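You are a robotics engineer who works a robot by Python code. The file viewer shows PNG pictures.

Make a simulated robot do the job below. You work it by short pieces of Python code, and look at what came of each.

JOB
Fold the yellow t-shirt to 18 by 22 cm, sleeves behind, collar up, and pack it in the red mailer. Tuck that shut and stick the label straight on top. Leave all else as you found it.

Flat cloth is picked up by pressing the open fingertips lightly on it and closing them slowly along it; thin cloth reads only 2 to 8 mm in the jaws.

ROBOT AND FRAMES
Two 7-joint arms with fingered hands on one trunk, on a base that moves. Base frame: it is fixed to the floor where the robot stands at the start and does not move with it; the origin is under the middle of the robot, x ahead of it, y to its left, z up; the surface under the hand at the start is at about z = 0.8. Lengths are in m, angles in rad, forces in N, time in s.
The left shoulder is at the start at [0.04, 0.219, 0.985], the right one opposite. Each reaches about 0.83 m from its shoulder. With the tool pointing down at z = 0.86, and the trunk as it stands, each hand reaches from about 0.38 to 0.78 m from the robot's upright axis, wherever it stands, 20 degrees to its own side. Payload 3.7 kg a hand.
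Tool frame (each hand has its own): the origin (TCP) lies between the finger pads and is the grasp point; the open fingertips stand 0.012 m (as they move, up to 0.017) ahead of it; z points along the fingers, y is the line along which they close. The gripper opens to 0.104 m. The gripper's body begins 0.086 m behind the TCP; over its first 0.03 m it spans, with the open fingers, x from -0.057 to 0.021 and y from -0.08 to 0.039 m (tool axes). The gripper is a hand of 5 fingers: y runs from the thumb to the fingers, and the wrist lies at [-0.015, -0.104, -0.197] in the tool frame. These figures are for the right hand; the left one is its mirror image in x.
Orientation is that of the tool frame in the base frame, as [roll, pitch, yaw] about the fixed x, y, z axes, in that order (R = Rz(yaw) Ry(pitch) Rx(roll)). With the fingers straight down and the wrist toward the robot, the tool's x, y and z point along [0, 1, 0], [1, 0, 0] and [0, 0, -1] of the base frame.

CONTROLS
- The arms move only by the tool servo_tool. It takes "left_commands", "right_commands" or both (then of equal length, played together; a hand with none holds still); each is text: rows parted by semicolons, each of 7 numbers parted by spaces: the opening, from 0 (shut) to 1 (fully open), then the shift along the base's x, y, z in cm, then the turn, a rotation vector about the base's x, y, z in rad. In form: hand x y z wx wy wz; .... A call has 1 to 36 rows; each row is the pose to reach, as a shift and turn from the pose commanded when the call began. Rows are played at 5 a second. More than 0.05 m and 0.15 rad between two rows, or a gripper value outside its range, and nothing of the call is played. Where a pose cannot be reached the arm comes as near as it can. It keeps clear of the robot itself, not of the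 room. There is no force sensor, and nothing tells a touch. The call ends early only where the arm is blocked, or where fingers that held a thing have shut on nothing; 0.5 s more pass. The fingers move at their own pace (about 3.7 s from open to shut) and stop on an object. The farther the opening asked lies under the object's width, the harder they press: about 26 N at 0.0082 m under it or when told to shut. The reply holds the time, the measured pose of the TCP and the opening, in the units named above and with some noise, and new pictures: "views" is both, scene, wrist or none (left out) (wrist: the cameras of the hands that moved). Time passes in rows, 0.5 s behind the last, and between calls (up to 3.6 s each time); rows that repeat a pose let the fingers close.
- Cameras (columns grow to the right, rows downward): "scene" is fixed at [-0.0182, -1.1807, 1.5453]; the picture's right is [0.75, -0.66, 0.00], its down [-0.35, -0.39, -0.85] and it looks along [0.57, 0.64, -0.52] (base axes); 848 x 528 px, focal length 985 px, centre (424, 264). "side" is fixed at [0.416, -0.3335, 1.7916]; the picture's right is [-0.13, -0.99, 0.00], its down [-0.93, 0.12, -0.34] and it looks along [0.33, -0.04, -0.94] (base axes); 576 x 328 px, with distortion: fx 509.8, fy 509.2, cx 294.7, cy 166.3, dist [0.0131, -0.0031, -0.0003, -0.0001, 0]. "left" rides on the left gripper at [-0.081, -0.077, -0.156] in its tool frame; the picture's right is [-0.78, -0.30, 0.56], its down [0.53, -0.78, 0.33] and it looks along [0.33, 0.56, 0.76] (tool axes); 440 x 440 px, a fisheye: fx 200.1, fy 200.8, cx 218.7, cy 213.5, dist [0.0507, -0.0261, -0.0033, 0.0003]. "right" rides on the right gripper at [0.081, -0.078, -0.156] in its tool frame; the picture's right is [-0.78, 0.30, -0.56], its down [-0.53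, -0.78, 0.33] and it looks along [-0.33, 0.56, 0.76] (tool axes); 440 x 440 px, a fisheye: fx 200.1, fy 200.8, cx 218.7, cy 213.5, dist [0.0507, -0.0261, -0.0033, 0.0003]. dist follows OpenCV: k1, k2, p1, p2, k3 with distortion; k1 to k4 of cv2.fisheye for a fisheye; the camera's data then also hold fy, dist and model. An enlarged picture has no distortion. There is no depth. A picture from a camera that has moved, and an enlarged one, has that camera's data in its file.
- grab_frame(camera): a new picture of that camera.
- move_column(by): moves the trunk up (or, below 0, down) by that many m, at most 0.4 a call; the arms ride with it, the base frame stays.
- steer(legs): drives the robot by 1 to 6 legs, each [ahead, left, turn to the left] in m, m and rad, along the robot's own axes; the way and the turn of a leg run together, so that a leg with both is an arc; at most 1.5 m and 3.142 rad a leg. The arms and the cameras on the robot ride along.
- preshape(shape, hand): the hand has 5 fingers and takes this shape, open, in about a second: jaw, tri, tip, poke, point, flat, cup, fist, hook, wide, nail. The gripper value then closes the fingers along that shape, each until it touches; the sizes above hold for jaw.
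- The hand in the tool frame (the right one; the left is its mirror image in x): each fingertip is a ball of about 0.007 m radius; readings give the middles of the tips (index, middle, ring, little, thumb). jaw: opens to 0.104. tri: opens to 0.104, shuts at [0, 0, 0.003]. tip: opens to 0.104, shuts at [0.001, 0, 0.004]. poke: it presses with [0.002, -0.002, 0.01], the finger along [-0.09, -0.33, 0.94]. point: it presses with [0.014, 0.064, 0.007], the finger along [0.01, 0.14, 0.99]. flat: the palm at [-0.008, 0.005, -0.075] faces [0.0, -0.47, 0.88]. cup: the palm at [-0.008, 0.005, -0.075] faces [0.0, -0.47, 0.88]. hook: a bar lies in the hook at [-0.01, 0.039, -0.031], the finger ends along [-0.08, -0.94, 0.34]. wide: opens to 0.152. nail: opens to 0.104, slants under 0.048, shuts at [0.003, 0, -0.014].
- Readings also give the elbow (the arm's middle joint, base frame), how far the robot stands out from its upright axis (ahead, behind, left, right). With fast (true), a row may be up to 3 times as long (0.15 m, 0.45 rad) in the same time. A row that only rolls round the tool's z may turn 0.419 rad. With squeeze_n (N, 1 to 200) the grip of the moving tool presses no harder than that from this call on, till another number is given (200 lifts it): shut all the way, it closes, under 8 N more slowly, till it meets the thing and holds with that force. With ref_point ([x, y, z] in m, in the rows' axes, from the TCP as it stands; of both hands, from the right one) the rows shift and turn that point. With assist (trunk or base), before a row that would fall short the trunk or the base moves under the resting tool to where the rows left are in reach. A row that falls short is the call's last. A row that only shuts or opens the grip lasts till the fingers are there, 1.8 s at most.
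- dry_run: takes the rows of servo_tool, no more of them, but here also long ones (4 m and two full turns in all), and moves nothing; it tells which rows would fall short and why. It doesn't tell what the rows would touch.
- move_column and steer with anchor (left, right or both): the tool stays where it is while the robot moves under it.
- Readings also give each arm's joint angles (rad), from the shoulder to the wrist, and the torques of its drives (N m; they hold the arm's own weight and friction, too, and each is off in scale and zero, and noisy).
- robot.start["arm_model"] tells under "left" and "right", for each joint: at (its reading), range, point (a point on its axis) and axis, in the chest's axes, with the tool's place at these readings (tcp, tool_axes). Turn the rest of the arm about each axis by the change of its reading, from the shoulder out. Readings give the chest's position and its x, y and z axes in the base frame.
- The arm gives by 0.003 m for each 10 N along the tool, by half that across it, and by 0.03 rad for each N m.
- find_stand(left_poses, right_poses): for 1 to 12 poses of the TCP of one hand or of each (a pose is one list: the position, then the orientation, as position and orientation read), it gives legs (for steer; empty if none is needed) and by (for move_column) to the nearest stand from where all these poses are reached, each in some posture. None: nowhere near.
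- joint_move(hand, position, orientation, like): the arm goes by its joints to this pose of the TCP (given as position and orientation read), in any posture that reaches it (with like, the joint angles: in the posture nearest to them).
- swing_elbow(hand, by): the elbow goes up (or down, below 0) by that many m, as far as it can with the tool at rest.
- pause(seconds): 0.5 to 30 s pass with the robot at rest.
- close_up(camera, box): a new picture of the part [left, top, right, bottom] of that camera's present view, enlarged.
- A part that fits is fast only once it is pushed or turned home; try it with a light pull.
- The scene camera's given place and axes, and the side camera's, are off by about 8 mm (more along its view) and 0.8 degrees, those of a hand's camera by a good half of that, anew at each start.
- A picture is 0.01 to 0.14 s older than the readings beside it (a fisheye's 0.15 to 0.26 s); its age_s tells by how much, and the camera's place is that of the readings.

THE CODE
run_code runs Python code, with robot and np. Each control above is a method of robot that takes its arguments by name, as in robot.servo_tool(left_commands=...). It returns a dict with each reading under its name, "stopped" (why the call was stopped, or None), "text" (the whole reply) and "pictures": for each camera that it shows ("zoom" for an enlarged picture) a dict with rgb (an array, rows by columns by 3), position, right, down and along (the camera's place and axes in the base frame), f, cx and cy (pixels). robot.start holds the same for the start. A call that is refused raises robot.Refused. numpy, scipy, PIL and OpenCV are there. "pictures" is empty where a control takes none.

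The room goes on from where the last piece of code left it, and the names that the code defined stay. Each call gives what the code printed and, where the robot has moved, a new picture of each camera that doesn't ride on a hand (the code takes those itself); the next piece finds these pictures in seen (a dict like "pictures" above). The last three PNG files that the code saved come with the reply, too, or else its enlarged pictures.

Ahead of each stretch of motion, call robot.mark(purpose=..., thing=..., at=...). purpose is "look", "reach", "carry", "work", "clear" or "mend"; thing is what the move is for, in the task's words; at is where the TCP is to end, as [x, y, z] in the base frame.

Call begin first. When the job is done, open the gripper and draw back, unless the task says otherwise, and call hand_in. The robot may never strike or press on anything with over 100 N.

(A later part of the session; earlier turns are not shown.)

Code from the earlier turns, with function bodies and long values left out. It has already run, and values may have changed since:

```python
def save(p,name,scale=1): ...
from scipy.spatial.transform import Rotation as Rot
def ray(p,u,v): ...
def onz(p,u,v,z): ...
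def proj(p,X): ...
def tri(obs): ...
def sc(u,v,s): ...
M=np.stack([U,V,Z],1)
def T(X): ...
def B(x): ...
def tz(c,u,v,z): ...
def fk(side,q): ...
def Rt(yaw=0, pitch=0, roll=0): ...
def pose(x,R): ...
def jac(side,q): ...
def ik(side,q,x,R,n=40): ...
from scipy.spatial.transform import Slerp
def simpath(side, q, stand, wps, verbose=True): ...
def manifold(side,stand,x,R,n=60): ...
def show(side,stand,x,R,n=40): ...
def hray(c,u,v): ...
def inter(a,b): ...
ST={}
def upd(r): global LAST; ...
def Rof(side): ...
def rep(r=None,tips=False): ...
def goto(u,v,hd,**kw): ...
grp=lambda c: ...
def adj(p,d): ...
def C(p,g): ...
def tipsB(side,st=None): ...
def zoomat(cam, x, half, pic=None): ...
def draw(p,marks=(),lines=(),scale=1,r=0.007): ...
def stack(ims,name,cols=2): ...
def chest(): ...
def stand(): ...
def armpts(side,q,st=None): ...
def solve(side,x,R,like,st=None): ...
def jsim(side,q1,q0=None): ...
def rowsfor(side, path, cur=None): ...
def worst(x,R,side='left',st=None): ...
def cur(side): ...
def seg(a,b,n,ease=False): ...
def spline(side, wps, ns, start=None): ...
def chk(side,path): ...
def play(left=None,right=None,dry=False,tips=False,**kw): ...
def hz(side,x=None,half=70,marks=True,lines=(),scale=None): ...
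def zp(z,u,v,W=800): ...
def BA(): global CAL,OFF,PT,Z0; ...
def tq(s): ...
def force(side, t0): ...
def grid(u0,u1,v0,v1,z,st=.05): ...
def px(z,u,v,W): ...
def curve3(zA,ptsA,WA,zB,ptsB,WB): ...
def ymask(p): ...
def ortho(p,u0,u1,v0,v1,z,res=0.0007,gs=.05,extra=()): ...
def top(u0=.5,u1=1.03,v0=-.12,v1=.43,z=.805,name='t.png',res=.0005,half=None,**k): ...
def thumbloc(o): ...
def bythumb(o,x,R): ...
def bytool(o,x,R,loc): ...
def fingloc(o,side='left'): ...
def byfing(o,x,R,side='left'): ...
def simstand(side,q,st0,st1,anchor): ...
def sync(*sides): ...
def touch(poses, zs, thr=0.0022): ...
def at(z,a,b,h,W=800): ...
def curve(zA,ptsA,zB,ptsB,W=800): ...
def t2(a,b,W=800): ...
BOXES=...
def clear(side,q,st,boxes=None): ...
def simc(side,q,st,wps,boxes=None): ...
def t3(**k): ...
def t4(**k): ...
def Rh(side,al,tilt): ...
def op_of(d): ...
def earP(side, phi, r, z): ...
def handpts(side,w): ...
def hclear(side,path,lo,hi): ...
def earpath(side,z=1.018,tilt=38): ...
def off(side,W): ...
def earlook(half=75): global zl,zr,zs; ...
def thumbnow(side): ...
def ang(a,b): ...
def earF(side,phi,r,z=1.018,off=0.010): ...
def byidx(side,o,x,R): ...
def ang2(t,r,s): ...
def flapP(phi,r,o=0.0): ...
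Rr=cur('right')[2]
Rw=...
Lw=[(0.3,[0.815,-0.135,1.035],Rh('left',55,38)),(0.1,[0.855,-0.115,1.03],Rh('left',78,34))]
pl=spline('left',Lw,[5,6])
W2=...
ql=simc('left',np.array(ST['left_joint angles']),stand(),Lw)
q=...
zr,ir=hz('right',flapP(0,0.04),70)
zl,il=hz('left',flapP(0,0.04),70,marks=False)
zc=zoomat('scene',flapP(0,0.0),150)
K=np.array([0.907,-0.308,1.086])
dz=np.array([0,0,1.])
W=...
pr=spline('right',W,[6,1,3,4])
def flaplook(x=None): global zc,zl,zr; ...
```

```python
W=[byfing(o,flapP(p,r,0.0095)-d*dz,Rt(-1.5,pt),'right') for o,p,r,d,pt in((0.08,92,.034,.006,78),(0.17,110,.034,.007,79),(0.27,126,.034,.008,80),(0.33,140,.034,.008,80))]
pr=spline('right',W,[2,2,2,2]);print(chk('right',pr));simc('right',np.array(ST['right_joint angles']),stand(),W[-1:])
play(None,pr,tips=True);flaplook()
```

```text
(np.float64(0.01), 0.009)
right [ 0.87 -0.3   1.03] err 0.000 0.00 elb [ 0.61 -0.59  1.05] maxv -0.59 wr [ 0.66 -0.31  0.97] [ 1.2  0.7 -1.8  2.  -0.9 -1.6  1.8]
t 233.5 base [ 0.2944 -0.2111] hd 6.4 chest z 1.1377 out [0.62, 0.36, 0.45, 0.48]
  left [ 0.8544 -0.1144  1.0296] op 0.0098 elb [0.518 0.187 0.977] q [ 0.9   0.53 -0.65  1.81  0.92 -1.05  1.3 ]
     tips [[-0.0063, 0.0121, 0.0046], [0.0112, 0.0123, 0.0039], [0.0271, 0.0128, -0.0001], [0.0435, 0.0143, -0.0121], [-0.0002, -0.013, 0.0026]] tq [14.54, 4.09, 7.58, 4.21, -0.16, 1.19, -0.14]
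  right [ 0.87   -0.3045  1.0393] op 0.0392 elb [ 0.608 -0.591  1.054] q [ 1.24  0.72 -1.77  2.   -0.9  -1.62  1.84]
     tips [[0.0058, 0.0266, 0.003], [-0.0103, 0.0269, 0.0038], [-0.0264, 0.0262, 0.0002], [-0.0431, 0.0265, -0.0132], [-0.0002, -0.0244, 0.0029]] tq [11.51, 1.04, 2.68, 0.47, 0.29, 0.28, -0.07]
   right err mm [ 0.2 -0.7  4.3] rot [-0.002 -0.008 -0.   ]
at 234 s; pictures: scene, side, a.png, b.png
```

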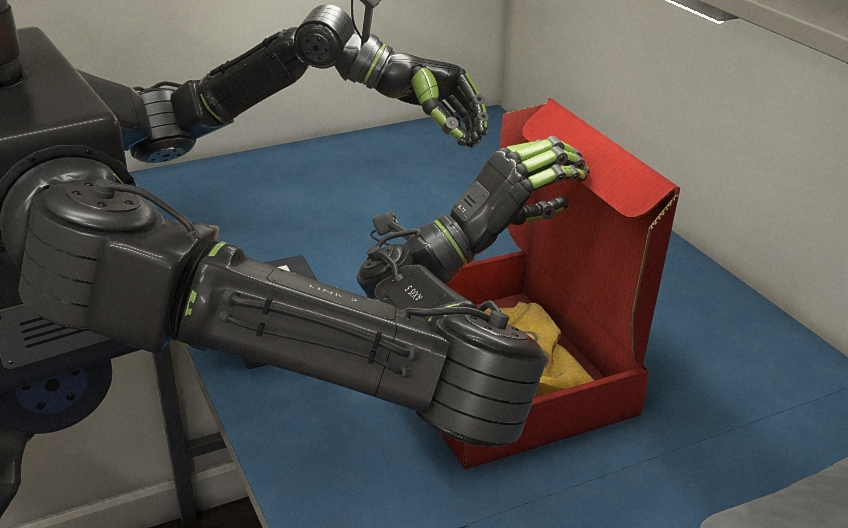

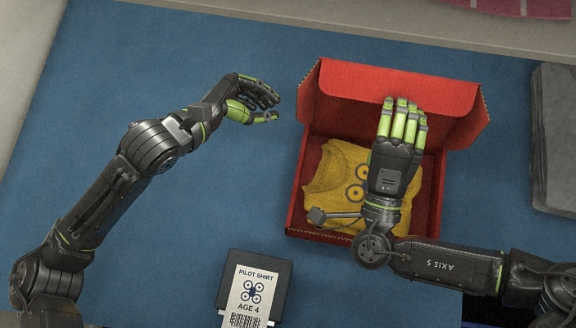

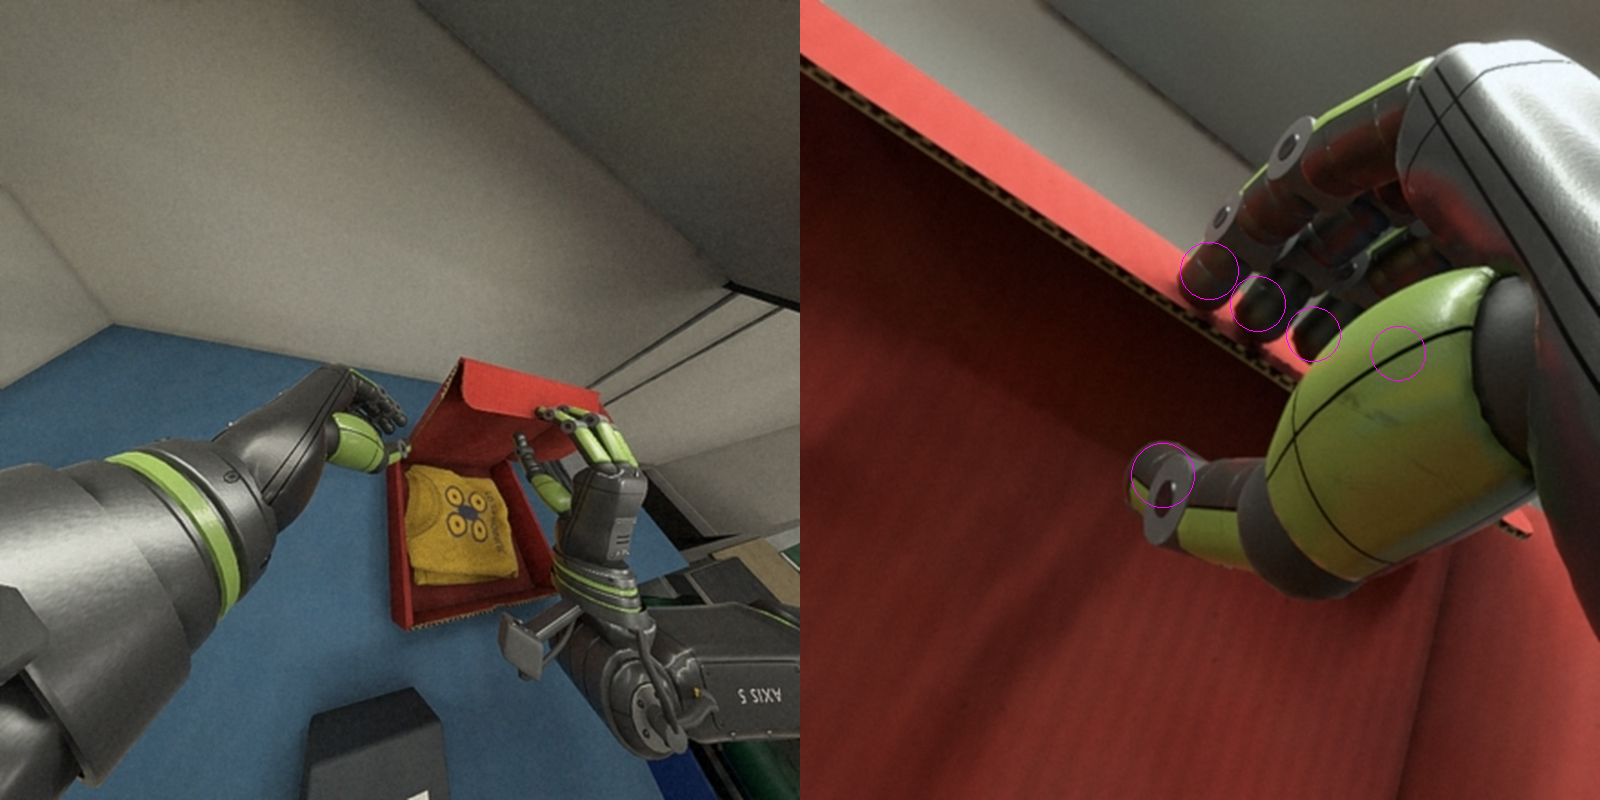

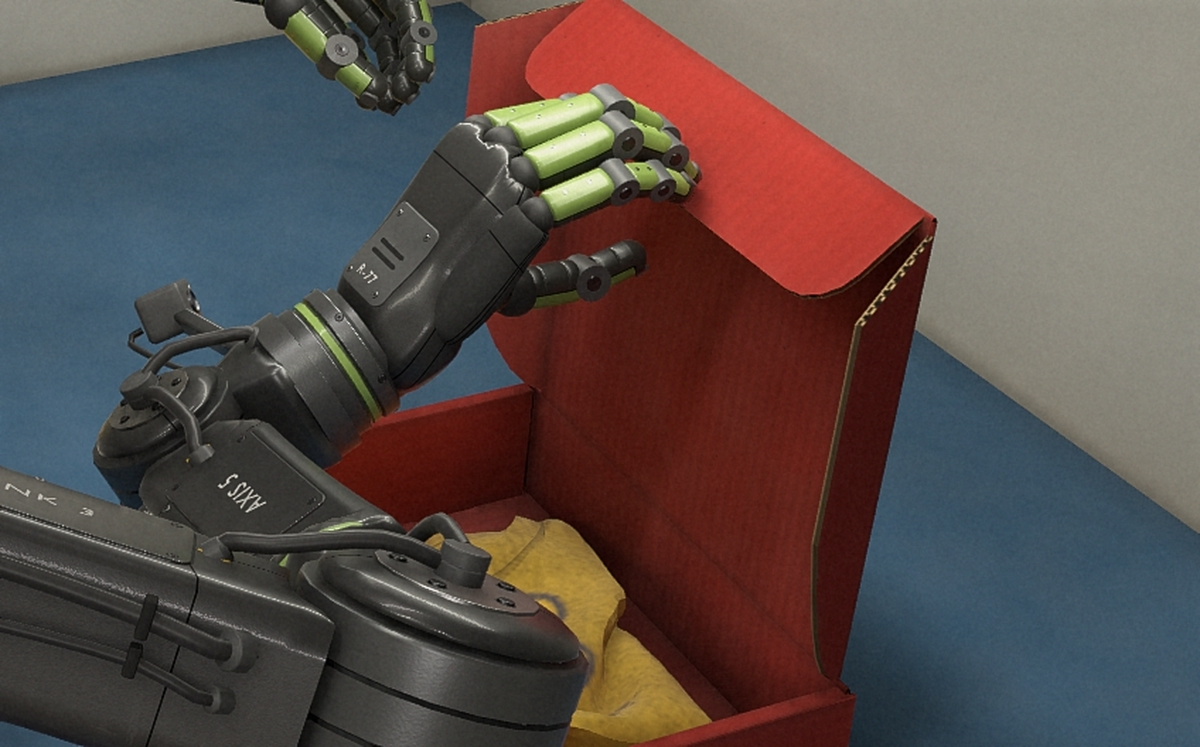

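```python
HG={'left':np.array([0.911,-0.1785,0.866]),'right':np.array([0.897,-0.437,0.866])}
def lidfr(side,th):
    t=np.radians(th);return np.array([np.cos(t),0,np.sin(t)]),np.array([-np.sin(t),0,np.cos(t)]),np.array([0,-1. if side=='left' else 1.,0])
def Rside(side,th,g,t):
    n,s,i=lidfr(side,th);g,t=np.radians(g),np.radians(t)
    y=n*np.cos(g)+i*np.sin(g);z=(i*np.cos(g)-n*np.sin(g))*np.cos(t)-s*np.sin(t)
    return M@np.stack([np.cross(y,z),y,z],1)
def grip(side,th,o,r,out,S=0.165,g=28,t=30,thR=None):
    n,s,i=lidfr(side,th);return bythumb(o,HG[side]+S*s-r*n-out*i,Rside(side,th if thR is None else thR,g,t))
def inlid(side,th,x):
    n,s,i=lidfr(side,th);d=np.array(x)-HG[side];return np.round([d@n,d@s,d@i],3)
BX={k:BOXES[k] for k in('disp','shelf')};BX['stack']=([0.72,-0.95,0.8],[1.1,-0.60,0.86]);BX['box']=([0.68,-0.447,0.8],[0.912,-0.165,0.868])
for side in('left','right'):
    w=grip(side,0,0.33,0.03,0.004);print([inlid(side,0,p) for p,r in handpts(side,w)[0:16:4]],inlid(side,0,handpts(side,w)[16][0]))
    Wp=[grip(side,0,0.5,0.035,0.07)]+[grip(side,th,0.33,0.03,0.004) for th in(0,22,45,67)]
    if side=='right':
        Ra=Rt(-1.5,72);Wp=[(0.4,[0.85,-0.31,1.09],Ra),(0.45,[0.79,-0.42,1.07],Rot.from_matrix([Ra,Wp[0][2]]).mean().as_matrix())]+Wp
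    simc(side,np.array(ST[side+'_joint angles']),stand(),Wp,BX)
z=zoomat('scene',[0.85,-0.65,0.82],200);draw(z,lines=[[(0.72,-0.6,.86),(1.1,-0.6,.86),(1.1,-0.6,.8),(0.72,-0.6,.8),(0.72,-0.6,.86)]],scale=1000/z['rgb'].shape[1]).save('a.png')
top(0.6,1.1,-0.75,-0.4,0.82)
```

```text
[array([0.012, 0.17 , 0.023]), array([0.016, 0.155, 0.015]), array([0.021, 0.142, 0.004]), array([ 0.031,  0.137, -0.014])] [-0.03   0.165 -0.004]
left [ 0.91 -0.12  1.03] err 0.000 0.00 elb [0.61 0.09 1.07] maxv 0.17 wr [0.9  0.08 1.12] [ 1.3  0.2 -0.6  0.6  1.8 -1.4 -0. ]
left [ 0.9  -0.18  1.03] err 0.000 0.00 elb [0.61 0.07 1.06] maxv 0.09 wr [0.9  0.02 1.12] [ 1.3  0.1 -0.7  0.7  1.7 -1.3  0.1]
left [ 0.84 -0.18  1.02] err 0.000 0.00 elb [0.56 0.13 0.98] maxv 0.13 wr [0.8  0.02 1.09] [ 1.   0.3 -0.6  1.4  1.6 -1.   0.1]
left [ 0.79 -0.18  0.98] err 0.000 0.00 elb [0.49 0.15 0.92] maxv 0.15 wr [0.72 0.02 1.03] [ 0.7  0.4 -0.6  1.7  1.6 -0.8 -0.3]
left [ 0.76 -0.18  0.93] err 0.000 0.00 elb [0.42 0.14 0.87] maxv 0.15 wr [0.67 0.02 0.95] [ 0.4  0.4 -0.5  1.8  1.7 -0.7 -0.9]
[array([0.012, 0.17 , 0.023]), array([0.016, 0.155, 0.015]), array([0.021, 0.142, 0.004]), array([ 0.031,  0.137, -0.014])] [-0.03   0.165 -0.004]
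right [ 0.85 -0.31  1.09] err 0.000 0.00 elb [ 0.61 -0.61  1.09] maxv -0.60 wr [ 0.63 -0.32  1.05] [ 1.4  0.8 -1.7  2.2 -0.6 -1.6  1.7]
right [ 0.79 -0.42  1.07] err 0.000 0.00 elb [ 0.4  -0.74  1.14] maxv -0.65 wr [ 0.62 -0.55  1.15] [ 1.6  1.6 -1.5  2.3  0.9 -0.4  1.2]
right [ 0.89 -0.49  1.03] err 0.000 0.00 elb [ 0.6  -0.63  1.12] maxv -0.63 wr [ 0.88 -0.7   1.12] [ 1.5  0.9 -1.5  0.6  2.7 -1.5 -0.3]
right [ 0.89 -0.43  1.03] err 0.000 0.00 elb [ 0.59 -0.64  1.12] maxv -0.64 wr [ 0.88 -0.64  1.12] [ 1.5  0.9 -1.5  0.9  2.7 -1.3 -0.2]
right [ 0.83 -0.43  1.02] err 0.000 0.00 elb [ 0.5  -0.7   1.11] maxv -0.67 wr [ 0.79 -0.64  1.09] [ 1.3  1.3 -1.4  1.4  2.7 -0.9 -0.6]
right [ 0.77 -0.43  0.98] err 0.000 0.00 elb [ 0.43 -0.72  1.07] maxv -0.71 wr [ 0.71 -0.64  1.03] [ 0.3  1.4 -0.4  1.7  2.8 -0.7 -1.1]
right [ 0.74 -0.43  0.93] err 0.000 0.00 elb [ 0.38 -0.71  1.  ] maxv -0.71 wr [ 0.66 -0.64  0.95] [-0.2  1.1  0.   1.8  2.8 -0.8 -1.7]
at 234 s; pictures: a.png, t.png
```

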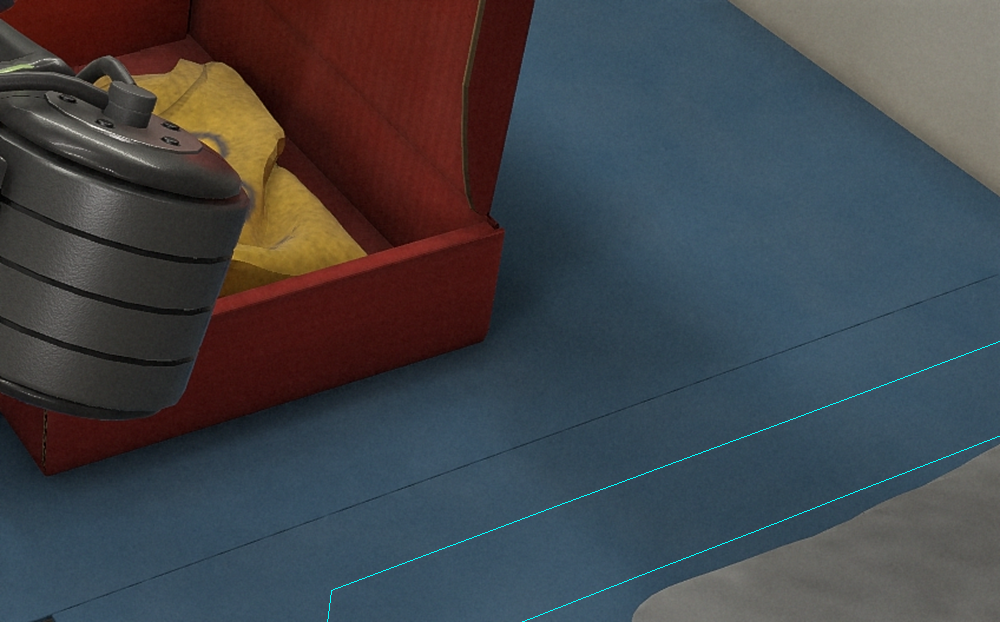

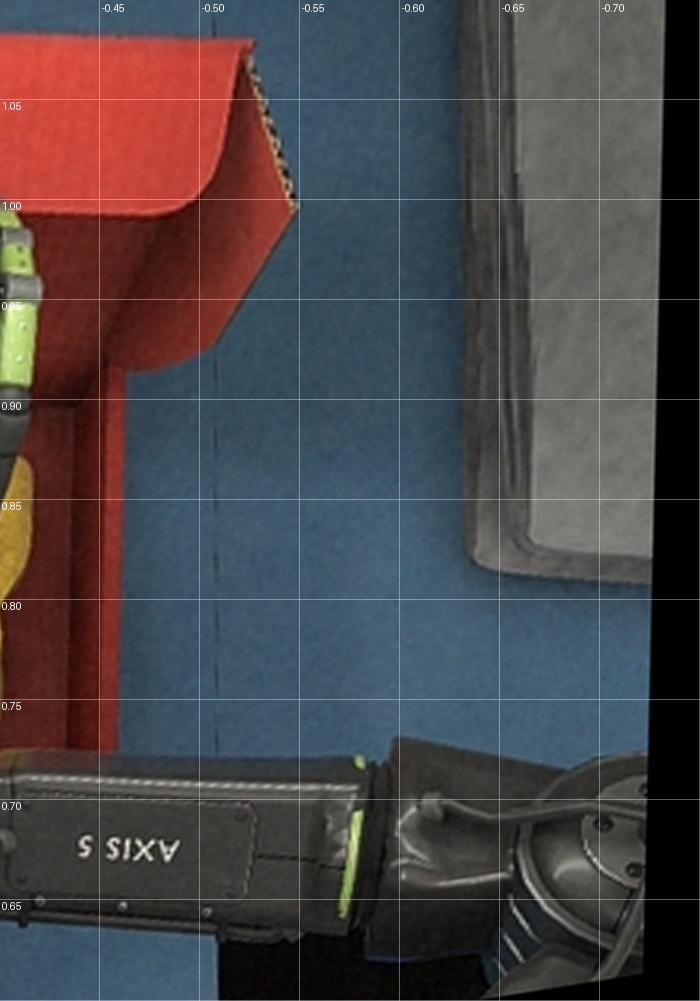

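```python
def gam(th): return 28+20*th/67
def grip2(side,th,r=0.03,out=0.004,S=0.165,h=0.0115,t=32):
    g=gam(th);d=(r+h)/np.cos(np.radians(g));return grip(side,th,op_of(d),r,out,S,g,t)
pre={s:grip(s,0,0.5,0.034,0.06,0.17,26,32) for s in('left','right')}
Ra=Rt(-1.5,70)
Rw=[(0.36,[0.862,-0.306,1.075],Rt(-1.5,76)),(0.4,[0.825,-0.335,1.10],Rt(6,62)),(0.45,[0.795,-0.455,1.075],Rot.from_matrix([Ra,pre['right'][2]]).mean([.45,.55]).as_matrix()),(0.5,[0.845,-0.505,1.045],Rot.from_matrix([Ra,pre['right'][2]]).mean([.12,.88]).as_matrix()),pre['right']]
pr=spline('right',Rw,[3,3,8,6,3]);pl=[cur('left')]*12+spline('left',[pre['left']],[11])
print(hclear('right',pr,[0.853,-0.462,0.9],[0.9,-0.44,1.07]));print(hclear('right',pr,[0.85,-0.44,1.09],[0.91,-0.18,1.112]));print(min(hclear('left',pl,[0.865,-0.178,0.9],[0.91,-0.149,1.07])))
play(pl,pr,dry=True)
for side,W0 in(('left',[pre['left']]),('right',Rw)):
    simc(side,np.array(ST[side+'_joint angles']),stand(),W0+[grip2(side,th) for th in(0,22,45,67)],BX)
play(spline('left',[pre['left']]+[grip2('left',th) for th in(0,22,45,67)],[16,2,3,3,3]),spline('right',Rw+[grip2('right',th) for th in(0,22,45,67)],[2,2,6,4,2,2,3,3,3]),dry=True)
```

```text
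[np.float64(0.086), np.float64(0.087), np.float64(0.089), np.float64(0.089), np.float64(0.087), np.float64(0.083), np.float64(0.073), np.float64(0.061), np.float64(0.05), np.float64(0.037), np.float64(0.028), np.float64(0.022), np.float64(0.018), np.float64(0.017), np.float64(0.016), np.float64(0.014), np.float64(0.01), np.float64(0.012), np.float64(0.016), np.float64(0.017), np.float64(0.013), np.float64(0.006), np.float64(0.014)]
[np.float64(-0.01), np.float64(-0.009), np.float64(-0.008), np.float64(-0.008), np.float64(-0.001), np.float64(0.005), np.float64(0.006), np.float64(0.007), np.float64(0.008), np.float64(0.01), np.float64(0.009), np.float64(0.011), np.float64(0.015), np.float64(0.017), np.float64(0.019), np.float64(0.024), np.float64(0.032), np.float64(0.042), np.float64(0.049), np.float64(0.052), np.float64(0.052), np.float64(0.048), np.float64(0.048)]
0.004
23 rows {'left': (np.float64(0.005), 0.06), 'right': (np.float64(0.022), 0.105)} ['every row is in reach', 'left fingertips at the last pose, as now bent (base frame): [[0.839, -0.393, 1.04], [0.845, -0.387, 1.026], [0.854, -0.379, 1.014], [0.868, -0.366, 1.007], [0.824, -0.374, 1.036]]'] worst elbow v 0.249
left [ 0.91 -0.13  1.04] err 0.000 0.00 elb [0.61 0.1  1.06] maxv 0.17 wr [0.89 0.07 1.13] [ 1.3  0.2 -0.6  0.7  1.7 -1.3  0.1]
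left [ 0.9  -0.18  1.03] err 0.000 0.00 elb [0.61 0.07 1.06] maxv 0.09 wr [0.89 0.02 1.12] [ 1.3  0.1 -0.7  0.7  1.7 -1.3  0.1]
left [ 0.84 -0.19  1.02] err 0.000 0.00 elb [0.57 0.12 0.99] maxv 0.12 wr [0.82 0.02 1.11] [ 1.   0.3 -0.6  1.3  1.6 -1.1 -0. ]
left [ 0.79 -0.19  0.98] err 0.000 0.00 elb [0.52 0.15 0.95] maxv 0.15 wr [0.75 0.01 1.07] [ 0.8  0.4 -0.6  1.6  1.6 -1.  -0.3]
left [ 0.75 -0.2   0.92] err 0.000 0.00 elb [0.47 0.16 0.91] maxv 0.16 wr [ 0.69 -0.    1.02] [ 0.6  0.5 -0.7  1.8  1.5 -0.9 -0.7]
right [ 0.86 -0.31  1.08] err 0.000 0.00 elb [ 0.61 -0.6   1.08] maxv -0.60 wr [ 0.64 -0.32  1.02] [ 1.3  0.8 -1.7  2.1 -0.7 -1.6  1.7]
right [ 0.82 -0.34  1.1 ] err 0.000 0.00 elb [ 0.56 -0.66  1.12] maxv -0.63 wr [ 0.6  -0.37  1.1 ] [ 1.5  1.  -1.6  2.4 -0.3 -1.4  1.6]
right [ 0.8  -0.46  1.08] err 0.000 0.00 elb [ 0.39 -0.74  1.14] maxv -0.70 wr [ 0.65 -0.59  1.17] [ 1.6  1.6 -1.5  2.1  1.6 -0.4  0.5]
right [ 0.84 -0.5   1.04] err 0.000 0.00 elb [ 0.51 -0.7   1.14] maxv -0.70 wr [ 0.8  -0.7   1.14] [ 1.6  1.2 -1.5  1.2  2.6 -1.2 -0.2]
right [ 0.89 -0.48  1.04] err 0.000 0.00 elb [ 0.59 -0.64  1.13] maxv -0.64 wr [ 0.88 -0.69  1.13] [ 1.5  0.9 -1.5  0.7  2.7 -1.4 -0.3]
right [ 0.89 -0.43  1.03] err 0.000 0.00 elb [ 0.59 -0.64  1.13] maxv -0.64 wr [ 0.88 -0.64  1.12] [ 1.5  0.9 -1.6  0.9  2.7 -1.3 -0.2]
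right [ 0.83 -0.43  1.02] err 0.000 0.00 elb [ 0.52 -0.7   1.12] maxv -0.67 wr [ 0.81 -0.63  1.11] [ 1.4  1.2 -1.5  1.4  2.7 -1.  -0.6]
right [ 0.77 -0.42  0.98] err 0.000 0.00 elb [ 0.46 -0.72  1.12] maxv -0.71 wr [ 0.74 -0.62  1.07] [ 1.2  1.4 -1.4  1.7  2.8 -0.8 -1.1]
right [ 0.74 -0.42  0.92] err 0.008 0.05 elb [ 0.43 -0.73  1.1 ] maxv -0.73 wr [ 0.68 -0.61  1.02] [ 0.4  1.5 -0.7  1.9  2.8 -0.7 -1.7]
27 rows {'left': (np.float64(0.027), 0.14), 'right': (np.float64(0.03), 0.158)} ['every row is in reach', 'left fingertips at the last pose, as now bent (base frame): [[0.664, -0.412, 0.928], [0.681, -0.411, 0.929], [0.696, -0.408, 0.933], [0.712, -0.401, 0.944], [0.669, -0.391, 0.914]]'] worst elbow v 0.245
at 234 s; pictures: scene, side
```

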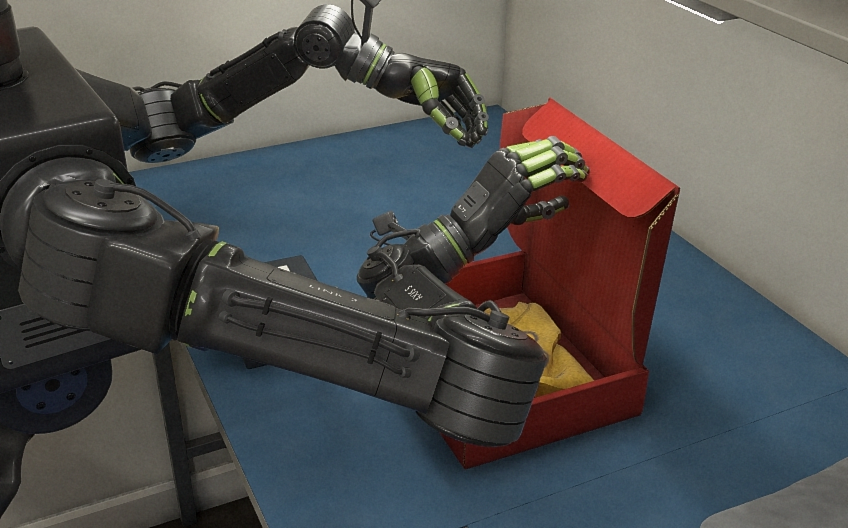

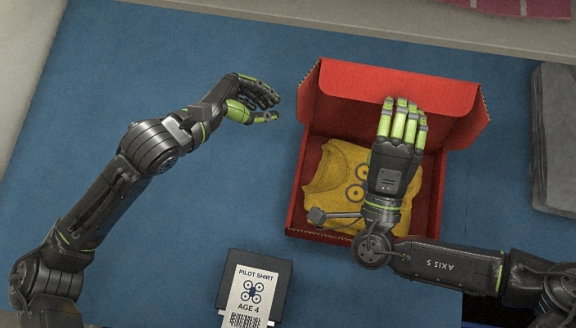

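```python
pre={s:grip(s,0,0.5,0.03,0.065,0.17,26,32) for s in('left','right')}
Ra=Rt(-1.5,74);sl=Slerp([0,1],Rot.from_matrix([Ra,pre['right'][2]]));S_=lambda s:sl(s).as_matrix()
Rw=[(0.36,[0.858,-0.306,1.075],Rt(-1.5,76)),(0.4,[0.812,-0.31,1.082],S_(0.16)),(0.45,[0.79,-0.36,1.06],S_(0.58)),(0.5,[0.785,-0.465,1.045],S_(0.92)),(0.5,[0.835,-0.52,1.04],S_(1)),pre['right']]
pr=spline('right',Rw,[3,3,6,5,3,3]);pl=[cur('left')]*12+spline('left',[(0.3,[0.885,-0.105,1.035],Rot.from_matrix([cur('left')[2],pre['left'][2]]).mean().as_matrix()),pre['left']],[6,5])
print(np.array(hclear('right',pr,[0.853,-0.462,0.9],[0.9,-0.44,1.07])));print(np.array(hclear('right',pr,[0.85,-0.44,1.09],[0.91,-0.18,1.112])));print(min(hclear('left',pl,[0.865,-0.178,0.9],[0.91,-0.149,1.07])))
q=simc('right',np.array(ST['right_joint angles']),stand(),pr[2::2],BX)
play(pl,pr,dry=True)
```

```text
[ 0.086  0.088  0.089  0.089  0.091  0.091  0.087  0.079  0.069  0.057
  0.043  0.028  0.011 -0.001 -0.005 -0.     0.007  0.014  0.023  0.03
  0.027  0.018  0.018]
[-0.01  -0.009 -0.008 -0.008  0.001  0.012  0.015  0.015  0.015  0.013
  0.01   0.005  0.005  0.008  0.009  0.011  0.024  0.042  0.058  0.067
  0.066  0.059  0.051]
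0.018
right [ 0.86 -0.31  1.08] err 0.000 0.00 elb [ 0.61 -0.6   1.07] maxv -0.60 wr [ 0.64 -0.32  1.02] [ 1.3  0.8 -1.7  2.2 -0.7 -1.6  1.7]
right [ 0.83 -0.31  1.08] err 0.000 0.00 elb [ 0.59 -0.63  1.09] maxv -0.62 wr [ 0.6  -0.34  1.06] [ 1.4  0.9 -1.6  2.4 -0.5 -1.6  1.7]
right [ 0.81 -0.31  1.08] err 0.000 0.00 elb [ 0.56 -0.67  1.11] maxv -0.65 wr [ 0.59 -0.37  1.1 ] [ 1.4  1.  -1.6  2.5 -0.2 -1.4  1.8]
right [ 0.8  -0.33  1.07] err 0.000 0.00 elb [ 0.51 -0.7   1.13] maxv -0.68 wr [ 0.6  -0.42  1.13] [ 1.5  1.2 -1.5  2.5  0.1 -1.   1.8]
right [ 0.79 -0.35  1.06] err 0.000 0.00 elb [ 0.47 -0.72  1.14] maxv -0.71 wr [ 0.62 -0.47  1.14] [ 1.6  1.4 -1.5  2.4  0.5 -0.6  1.7]
right [ 0.79 -0.38  1.06] err 0.000 0.00 elb [ 0.44 -0.73  1.14] maxv -0.73 wr [ 0.66 -0.53  1.15] [ 1.7  1.5 -1.6  2.2  1.3 -0.4  0.9]
right [ 0.79 -0.42  1.05] err 0.000 0.00 elb [ 0.43 -0.73  1.14] maxv -0.73 wr [ 0.7  -0.6   1.15] [ 1.7  1.5 -1.6  1.9  2.3 -0.6  0.1]
right [ 0.78 -0.46  1.04] err 0.000 0.00 elb [ 0.45 -0.73  1.14] maxv -0.73 wr [ 0.74 -0.66  1.14] [ 1.6  1.4 -1.6  1.6  2.6 -1.  -0.1]
right [ 0.81 -0.51  1.04] err 0.000 0.00 elb [ 0.49 -0.71  1.14] maxv -0.71 wr [ 0.79 -0.71  1.14] [ 1.6  1.3 -1.6  1.3  2.7 -1.2 -0.3]
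right [ 0.85 -0.52  1.04] err 0.000 0.00 elb [ 0.55 -0.68  1.14] maxv -0.68 wr [ 0.84 -0.72  1.13] [ 1.6  1.1 -1.6  0.9  2.7 -1.4 -0.3]
right [ 0.9  -0.49  1.04] err 0.000 0.00 elb [ 0.59 -0.64  1.14] maxv -0.64 wr [ 0.88 -0.69  1.13] [ 1.6  0.9 -1.6  0.7  2.7 -1.4 -0.3]
23 rows {'left': (np.float64(0.009), 0.066), 'right': (np.float64(0.03), 0.128)} ['every row is in reach', 'left fingertips at the last pose, as now bent (base frame): [[0.845, -0.39, 1.04], [0.851, -0.383, 1.026], [0.859, -0.375, 1.014], [0.873, -0.363, 1.007], [0.829, -0.37, 1.036]]'] worst elbow v 0.249
at 234 s; pictures: scene, side
```

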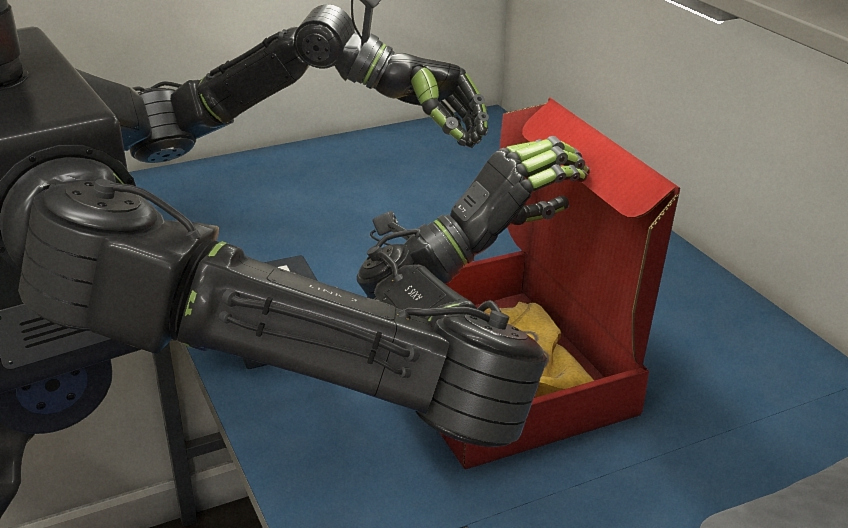

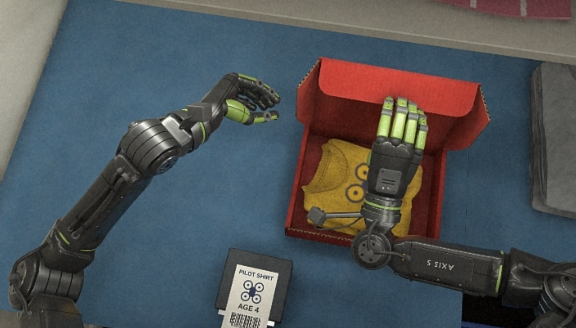

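```python
def swing(side,q,by):
    p0,R0,P=fk(side,q);z1=P[3][2]+by;q=np.array(q,float)
    for i in range(400):
        p,R,P=fk(side,q)
        if abs(P[3][2]-z1)<0.002:break
        J=jac(side,q)[3];n=np.linalg.svd(J)[2][-1];dzq=fk(side,q+1e-3*n)[2][3][2]-P[3][2]
        q=ik(side,q+0.01*n*np.sign(dzq)*np.sign(z1-P[3][2]),p0,R0)[0]
    return q
Rw0=[(0.36,[0.858,-0.306,1.075],Rt(-1.5,76)),(0.4,[0.822,-0.315,1.088],S_(0.14))]
Rw=[(0.45,[0.79,-0.385,1.065],S_(0.5)),(0.5,[0.775,-0.48,1.048],S_(0.85)),(0.5,[0.83,-0.53,1.04],S_(1)),pre['right']]
q=simc('right',np.array(ST['right_joint angles']),stand(),Rw0,BX);q=swing('right',q,-0.11);print(np.round(q,2))
pr=spline('right',Rw,[6,5,3,3],start=Rw0[-1])
print(np.array(hclear('right',pr,[0.853,-0.462,0.9],[0.9,-0.44,1.07])));print(np.array(hclear('right',pr,[0.85,-0.44,1.09],[0.91,-0.18,1.112])))
q=simc('right',q,stand(),pr[2::2]+[grip2('right',th) for th in(0,22,45,67)],BX)
```

```text
right [ 0.86 -0.31  1.08] err 0.000 0.00 elb [ 0.61 -0.6   1.07] maxv -0.60 wr [ 0.64 -0.32  1.02] [ 1.3  0.8 -1.7  2.2 -0.7 -1.6  1.7]
right [ 0.82 -0.32  1.09] err 0.000 0.00 elb [ 0.58 -0.65  1.1 ] maxv -0.62 wr [ 0.6  -0.35  1.08] [ 1.4  1.  -1.6  2.4 -0.4 -1.5  1.7]
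[ 0.81  0.85 -0.97  2.4  -0.45 -1.32  1.37]
[0.078 0.067 0.055 0.044 0.033 0.025 0.019 0.014 0.014 0.02  0.027 0.03
 0.036 0.04  0.035 0.022 0.018]
[0.006 0.009 0.012 0.013 0.013 0.013 0.012 0.015 0.021 0.029 0.041 0.054
 0.067 0.076 0.073 0.062 0.051]
right [ 0.8  -0.34  1.08] err 0.000 0.00 elb [ 0.5  -0.69  1.05] maxv -0.66 wr [ 0.6  -0.43  1.12] [ 0.8  1.2 -0.8  2.5  0.  -1.   1.5]
right [ 0.79 -0.37  1.07] err 0.000 0.00 elb [ 0.45 -0.72  1.1 ] maxv -0.71 wr [ 0.61 -0.48  1.13] [ 0.8  1.4 -0.8  2.4  0.4 -0.7  1.5]
right [ 0.79 -0.4   1.06] err 0.000 0.00 elb [ 0.41 -0.74  1.14] maxv -0.73 wr [ 0.63 -0.54  1.15] [ 0.8  1.6 -0.8  2.3  1.  -0.4  1.1]
right [ 0.78 -0.44  1.05] err 0.000 0.00 elb [ 0.4  -0.74  1.15] maxv -0.74 wr [ 0.67 -0.61  1.15] [ 0.8  1.6 -0.8  2.   2.2 -0.5  0.1]
right [ 0.78 -0.48  1.05] err 0.000 0.00 elb [ 0.42 -0.73  1.13] maxv -0.73 wr [ 0.71 -0.67  1.15] [ 0.9  1.5 -0.8  1.7  2.5 -0.9 -0.1]
right [ 0.81 -0.52  1.04] err 0.000 0.00 elb [ 0.48 -0.71  1.1 ] maxv -0.71 wr [ 0.77 -0.72  1.14] [ 1.   1.3 -0.8  1.3  2.4 -1.3 -0.1]
right [ 0.85 -0.53  1.04] err 0.000 0.00 elb [ 0.55 -0.67  1.09] maxv -0.67 wr [ 0.83 -0.73  1.13] [ 1.2  1.  -0.8  0.9  2.3 -1.5 -0.1]
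right [ 0.9  -0.49  1.04] err 0.000 0.00 elb [ 0.6  -0.63  1.09] maxv -0.63 wr [ 0.88 -0.69  1.13] [ 1.3  0.9 -0.9  0.7  2.2 -1.5 -0.2]
right [ 0.89 -0.43  1.03] err 0.000 0.00 elb [ 0.59 -0.63  1.08] maxv -0.63 wr [ 0.88 -0.64  1.12] [ 1.2  0.9 -0.9  0.9  2.2 -1.4 -0.1]
right [ 0.83 -0.43  1.02] err 0.000 0.00 elb [ 0.52 -0.68  1.06] maxv -0.65 wr [ 0.81 -0.63  1.11] [ 0.9  1.1 -0.7  1.4  2.3 -1.2 -0.4]
right [ 0.77 -0.42  0.98] err 0.000 0.00 elb [ 0.46 -0.72  1.07] maxv -0.70 wr [ 0.74 -0.62  1.07] [ 0.5  1.3 -0.6  1.7  2.5 -0.9 -0.9]
right [ 0.74 -0.42  0.92] err 0.000 0.00 elb [ 0.42 -0.73  1.08] maxv -0.72 wr [ 0.68 -0.61  1.02] [ 0.1  1.4 -0.4  1.9  2.7 -0.7 -1.6]
at 234 s; pictures: none, as the robot has not moved
```

```python
pr=spline('right',Rw0+Rw,[3,3,6,5,3,3])
print(np.array(hclear('right',pr,[0.853,-0.462,0.9],[0.9,-0.44,1.07])).min(),chk('right',pr))
robot.mark(purpose='reach',thing='red mailer (both sides of the lid)',at=[float(a) for a in B(grip2('right',0)[1])])
play(pl,pr)
zl,il=hz('left',[0.89,-0.19,1.0],110);zr,ir=hz('right',[0.88,-0.43,1.0],110);stack([il,ir],'a.png')
zs=zoomat('side',[0.86,-0.31,0.98],190);draw(zs,list(tipsB('left'))+list(tipsB('right')),scale=1400/zs['rgb'].shape[1]).save('b.png')
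```

```text
0.014 (np.float64(0.034), 0.128)
t 240.0 base [ 0.2944 -0.2112] hd 6.3 chest z 1.1389 out [0.71, 0.36, 0.34, 0.6]
  left [ 0.9126 -0.1266  1.0374] op 0.0504 elb [0.606 0.095 1.068] q [ 1.29  0.19 -0.6   0.68  1.69 -1.36  0.06]
  right [ 0.8998 -0.4903  1.0377] op 0.051 elb [ 0.594 -0.63   1.117] q [ 1.44  0.87 -1.23  0.64  2.45 -1.49 -0.25]
   left err mm [-0.1 -0.4 -0.2] rot [-0.     0.004  0.003]
   right err mm [ 1.1 -0.9  0.1] rot [-0.001  0.002  0.002]
at 240 s; pictures: scene, side, a.png, b.png
```

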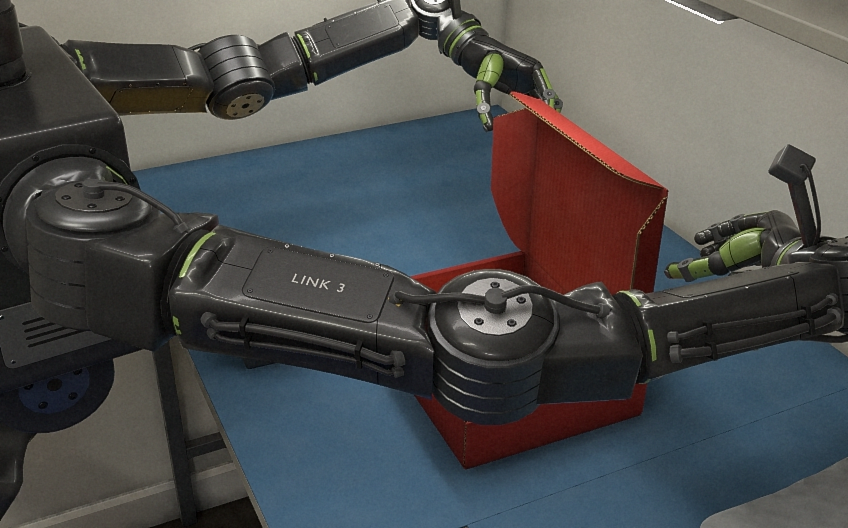

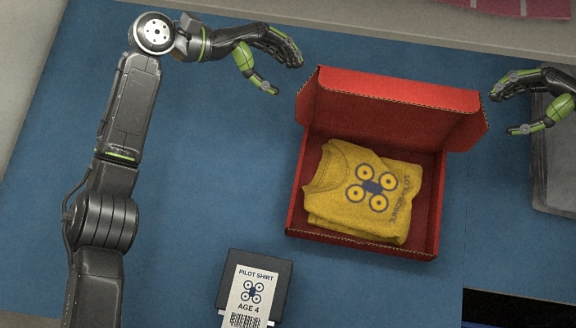

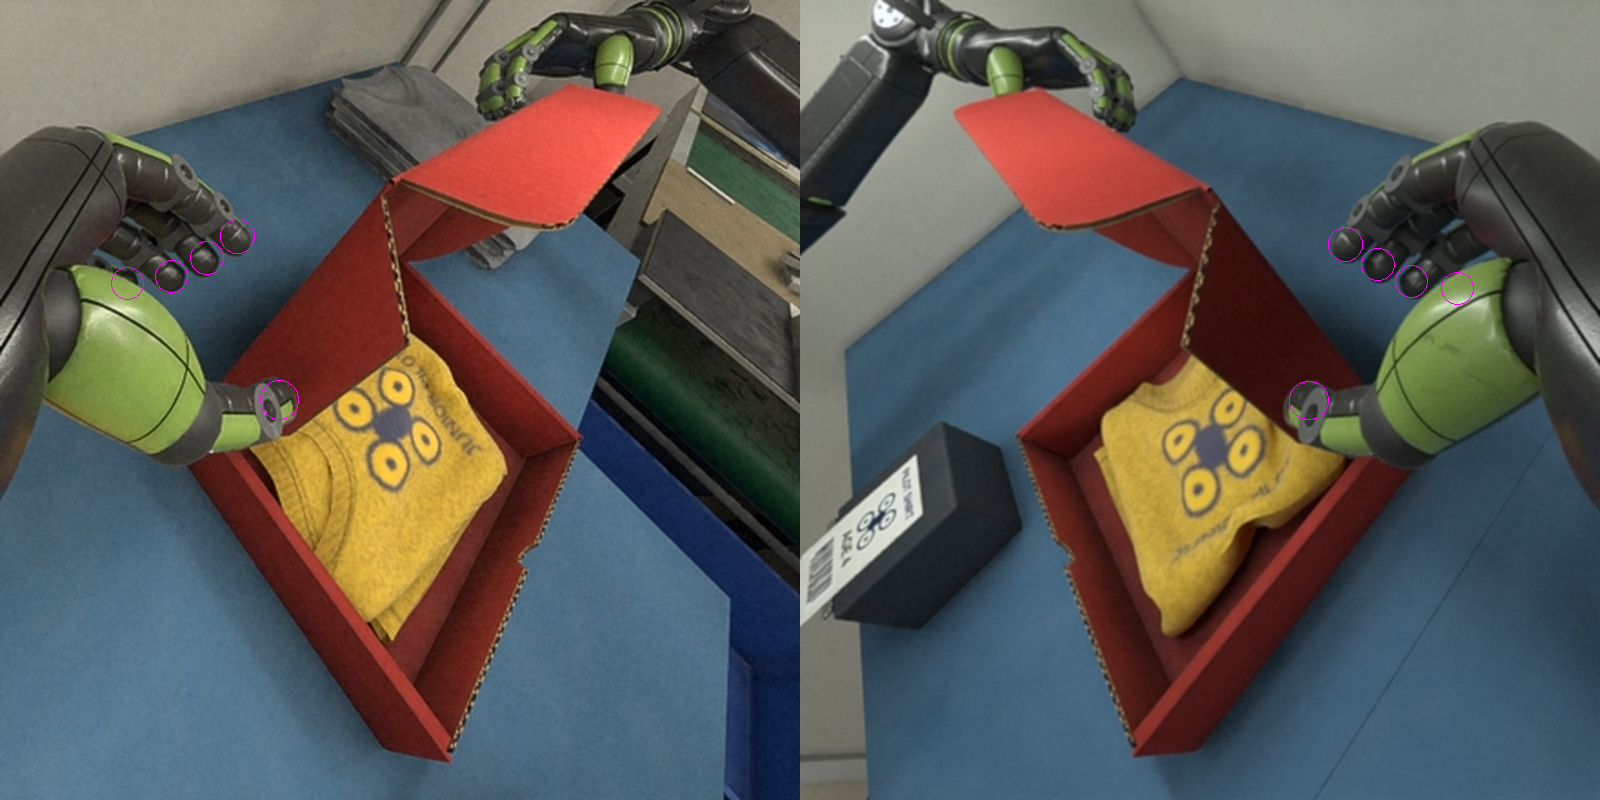

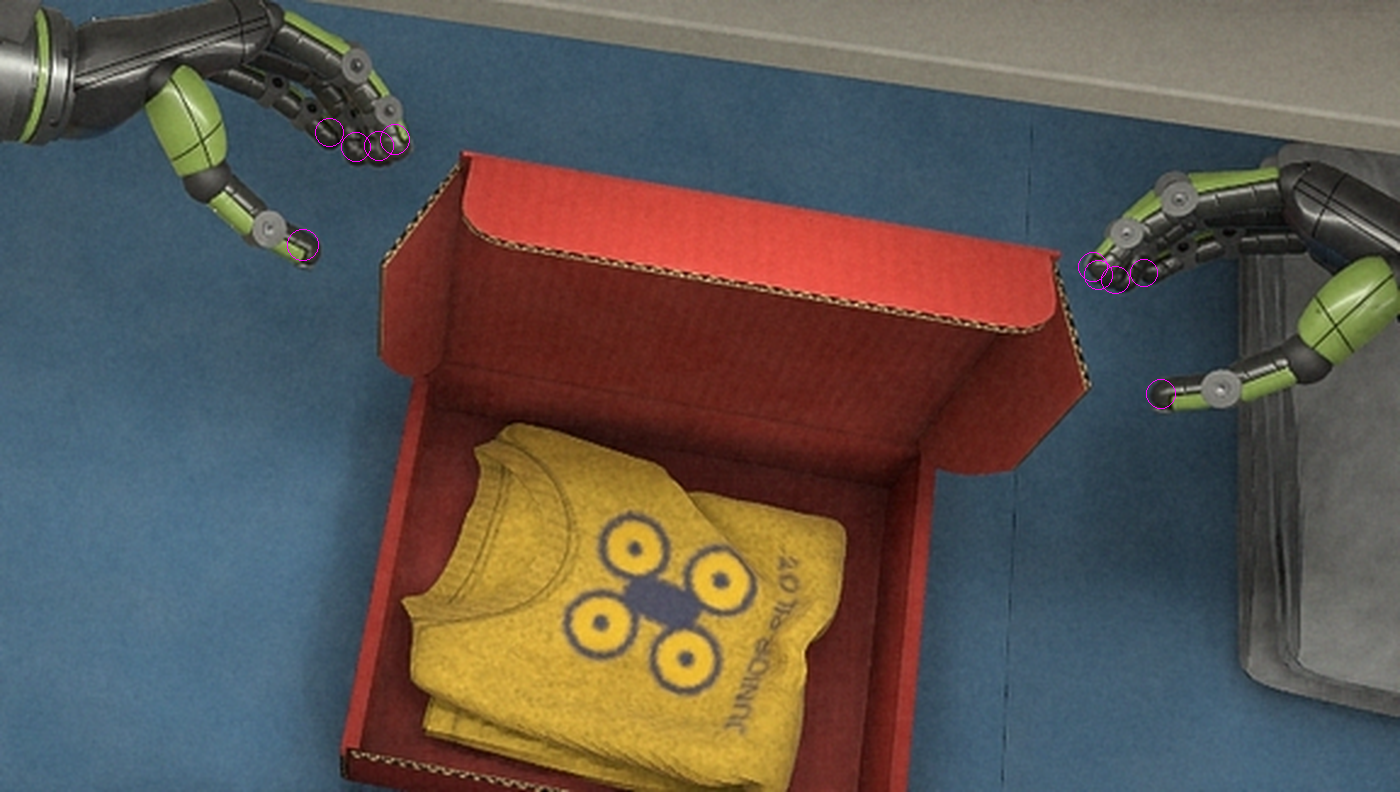

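```python
for n,z_,pts in(('L',zl,[((388,187),1.086),((385,196),1.079),((407,343),1.06),((450,758),0.866),((581,438),0.866),((410,265),0.866),((385,745),0.802)]),('R',zr,[((410,190),1.086),((415,200),1.079),((386,347),1.059),((335,755),0.866),((218,438),0.866),((393,268),0.866),((398,748),0.802)])):
    print(n);print(np.array([at(z_,*p,h) for p,h in pts]))
print(np.array([at(zs,*p,h,1400) for p,h in [((463,154),1.086),((1057,253),1.086),((383,263),1.06),((1090,385),1.059),((343,748),0.866),((923,456),0.866),((424,380),0.866),((520,248),1.113),((1000,330),1.113)]]))
print(T(tri([(zl,*px(zl,450,758,800)),(zr,*px(zr,218,438,800))])[0]),T(tri([(zl,*px(zl,581,438,800)),(zr,*px(zr,335,755,800))])[0]))
```

```text
L
[[ 0.9103 -0.179   1.086 ]
 [ 0.9099 -0.1841  1.079 ]
 [ 0.8656 -0.1543  1.06  ]
 [ 0.6896 -0.1627  0.866 ]
 [ 0.6812 -0.4431  0.866 ]
 [ 0.8909 -0.4529  0.866 ]
 [ 0.6894 -0.1639  0.802 ]]
R
[[ 0.9013 -0.4414  1.086 ]
 [ 0.9013 -0.4378  1.079 ]
 [ 0.8545 -0.463   1.059 ]
 [ 0.6785 -0.4459  0.866 ]
 [ 0.6854 -0.1695  0.866 ]
 [ 0.8994 -0.1709  0.866 ]
 [ 0.6773 -0.4441  0.802 ]]
[[ 0.9102 -0.181   1.086 ]
 [ 0.9038 -0.4382  1.086 ]
 [ 0.8658 -0.1532  1.06  ]
 [ 0.8578 -0.4636  1.059 ]
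 [ 0.6913 -0.1625  0.866 ]
 [ 0.8983 -0.4435  0.866 ]
 [ 0.899  -0.1726  0.866 ]
 [ 0.8545 -0.2113  1.113 ]
 [ 0.8492 -0.4079  1.113 ]]
[ 0.6851 -0.165   0.8618] [ 0.6791 -0.4455  0.8648]
at 240 s; pictures: none, as the robot has not moved
```

```python
YAW=-1.7
HG={'left':np.array([0.9095,-0.179,0.866]),'right':np.array([0.9005,-0.441,0.866])}
def lidfr(side,th):
    t=np.radians(th);Z=Rot.from_euler('z',YAW,degrees=True).as_matrix()
    return Z@np.array([np.cos(t),0,np.sin(t)]),Z@np.array([-np.sin(t),0,np.cos(t)]),Z@np.array([0,-1. if side=='left' else 1.,0])
PP={}
for side in('left','right'):
    W=[grip(side,0,0.36,0.024,0.027,0.167,27,32),grip(side,0,0.33,0.029,0.012,0.165,28,32),grip2(side,0,out=0.002)]
    PP[side]=spline(side,W,[4,2,3]);print([[inlid(side,0,p) for p,r in handpts(side,w)[0:8:4]] for w in W])
robot.mark(purpose='work',thing='red mailer (hold the side flaps in and lower the lid)',at=[float(a) for a in B(grip2('right',67)[1])])
play(PP['left'],PP['right'],tips=True)
def sidelook(th,half=80):
    global zl,zr,zs
    zl,il=hz('left',None,half);zr,ir=hz('right',None,half);stack([il,ir],'a.png')
    zs=zoomat('side',[0.84,-0.31,0.95],190);draw(zs,scale=1400/zs['rgb'].shape[1]).save('b.png')
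sidelook(0)
```

```text
[[array([0.021, 0.172, 0.   ]), array([ 0.025,  0.157, -0.008])], [array([0.013, 0.17 , 0.015]), array([0.017, 0.155, 0.007])], [array([0.01 , 0.17 , 0.024]), array([0.014, 0.155, 0.016])]]
[[array([0.021, 0.172, 0.   ]), array([ 0.025,  0.157, -0.008])], [array([0.013, 0.17 , 0.015]), array([0.017, 0.155, 0.007])], [array([0.01 , 0.17 , 0.024]), array([0.014, 0.155, 0.016])]]
t 242.3 base [ 0.2944 -0.2112] hd 6.3 chest z 1.1389 out [0.7, 0.36, 0.31, 0.55]
  left [ 0.9025 -0.1848  1.0315] op 0.0336 elb [0.611 0.065 1.063] q [ 1.28  0.1  -0.61  0.69  1.66 -1.33  0.06]
     tips [[-0.0066, 0.0236, 0.0042], [0.0114, 0.0231, 0.0038], [0.0269, 0.0223, 0.001], [0.0422, 0.0268, -0.0124], [0.0003, -0.029, 0.0034]] tq [18.97, 0.28, 5.8, 6.23, 1.29, 0.7, -0.06]
  right [ 0.8942 -0.4347  1.0332] op 0.0328 elb [ 0.581 -0.641  1.106] q [ 1.37  0.92 -1.2   0.93  2.43 -1.3  -0.12]
     tips [[0.006, 0.0234, 0.0046], [-0.0108, 0.0239, 0.0036], [-0.0269, 0.0243, 0.0008], [-0.0415, 0.026, -0.0128], [-0.0009, -0.0279, 0.0034]] tq [17.28, 1.36, 4.34, 1.04, 1.12, 0.41, -0.04]
   left err mm [ 0.8  1.  -1.1] rot [ 0.002 -0.001  0.003]
   right err mm [ 1.1 -1.   0.6] rot [ 0.001  0.002 -0.001]
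at 243 s; pictures: scene, side, a.png, b.png
```

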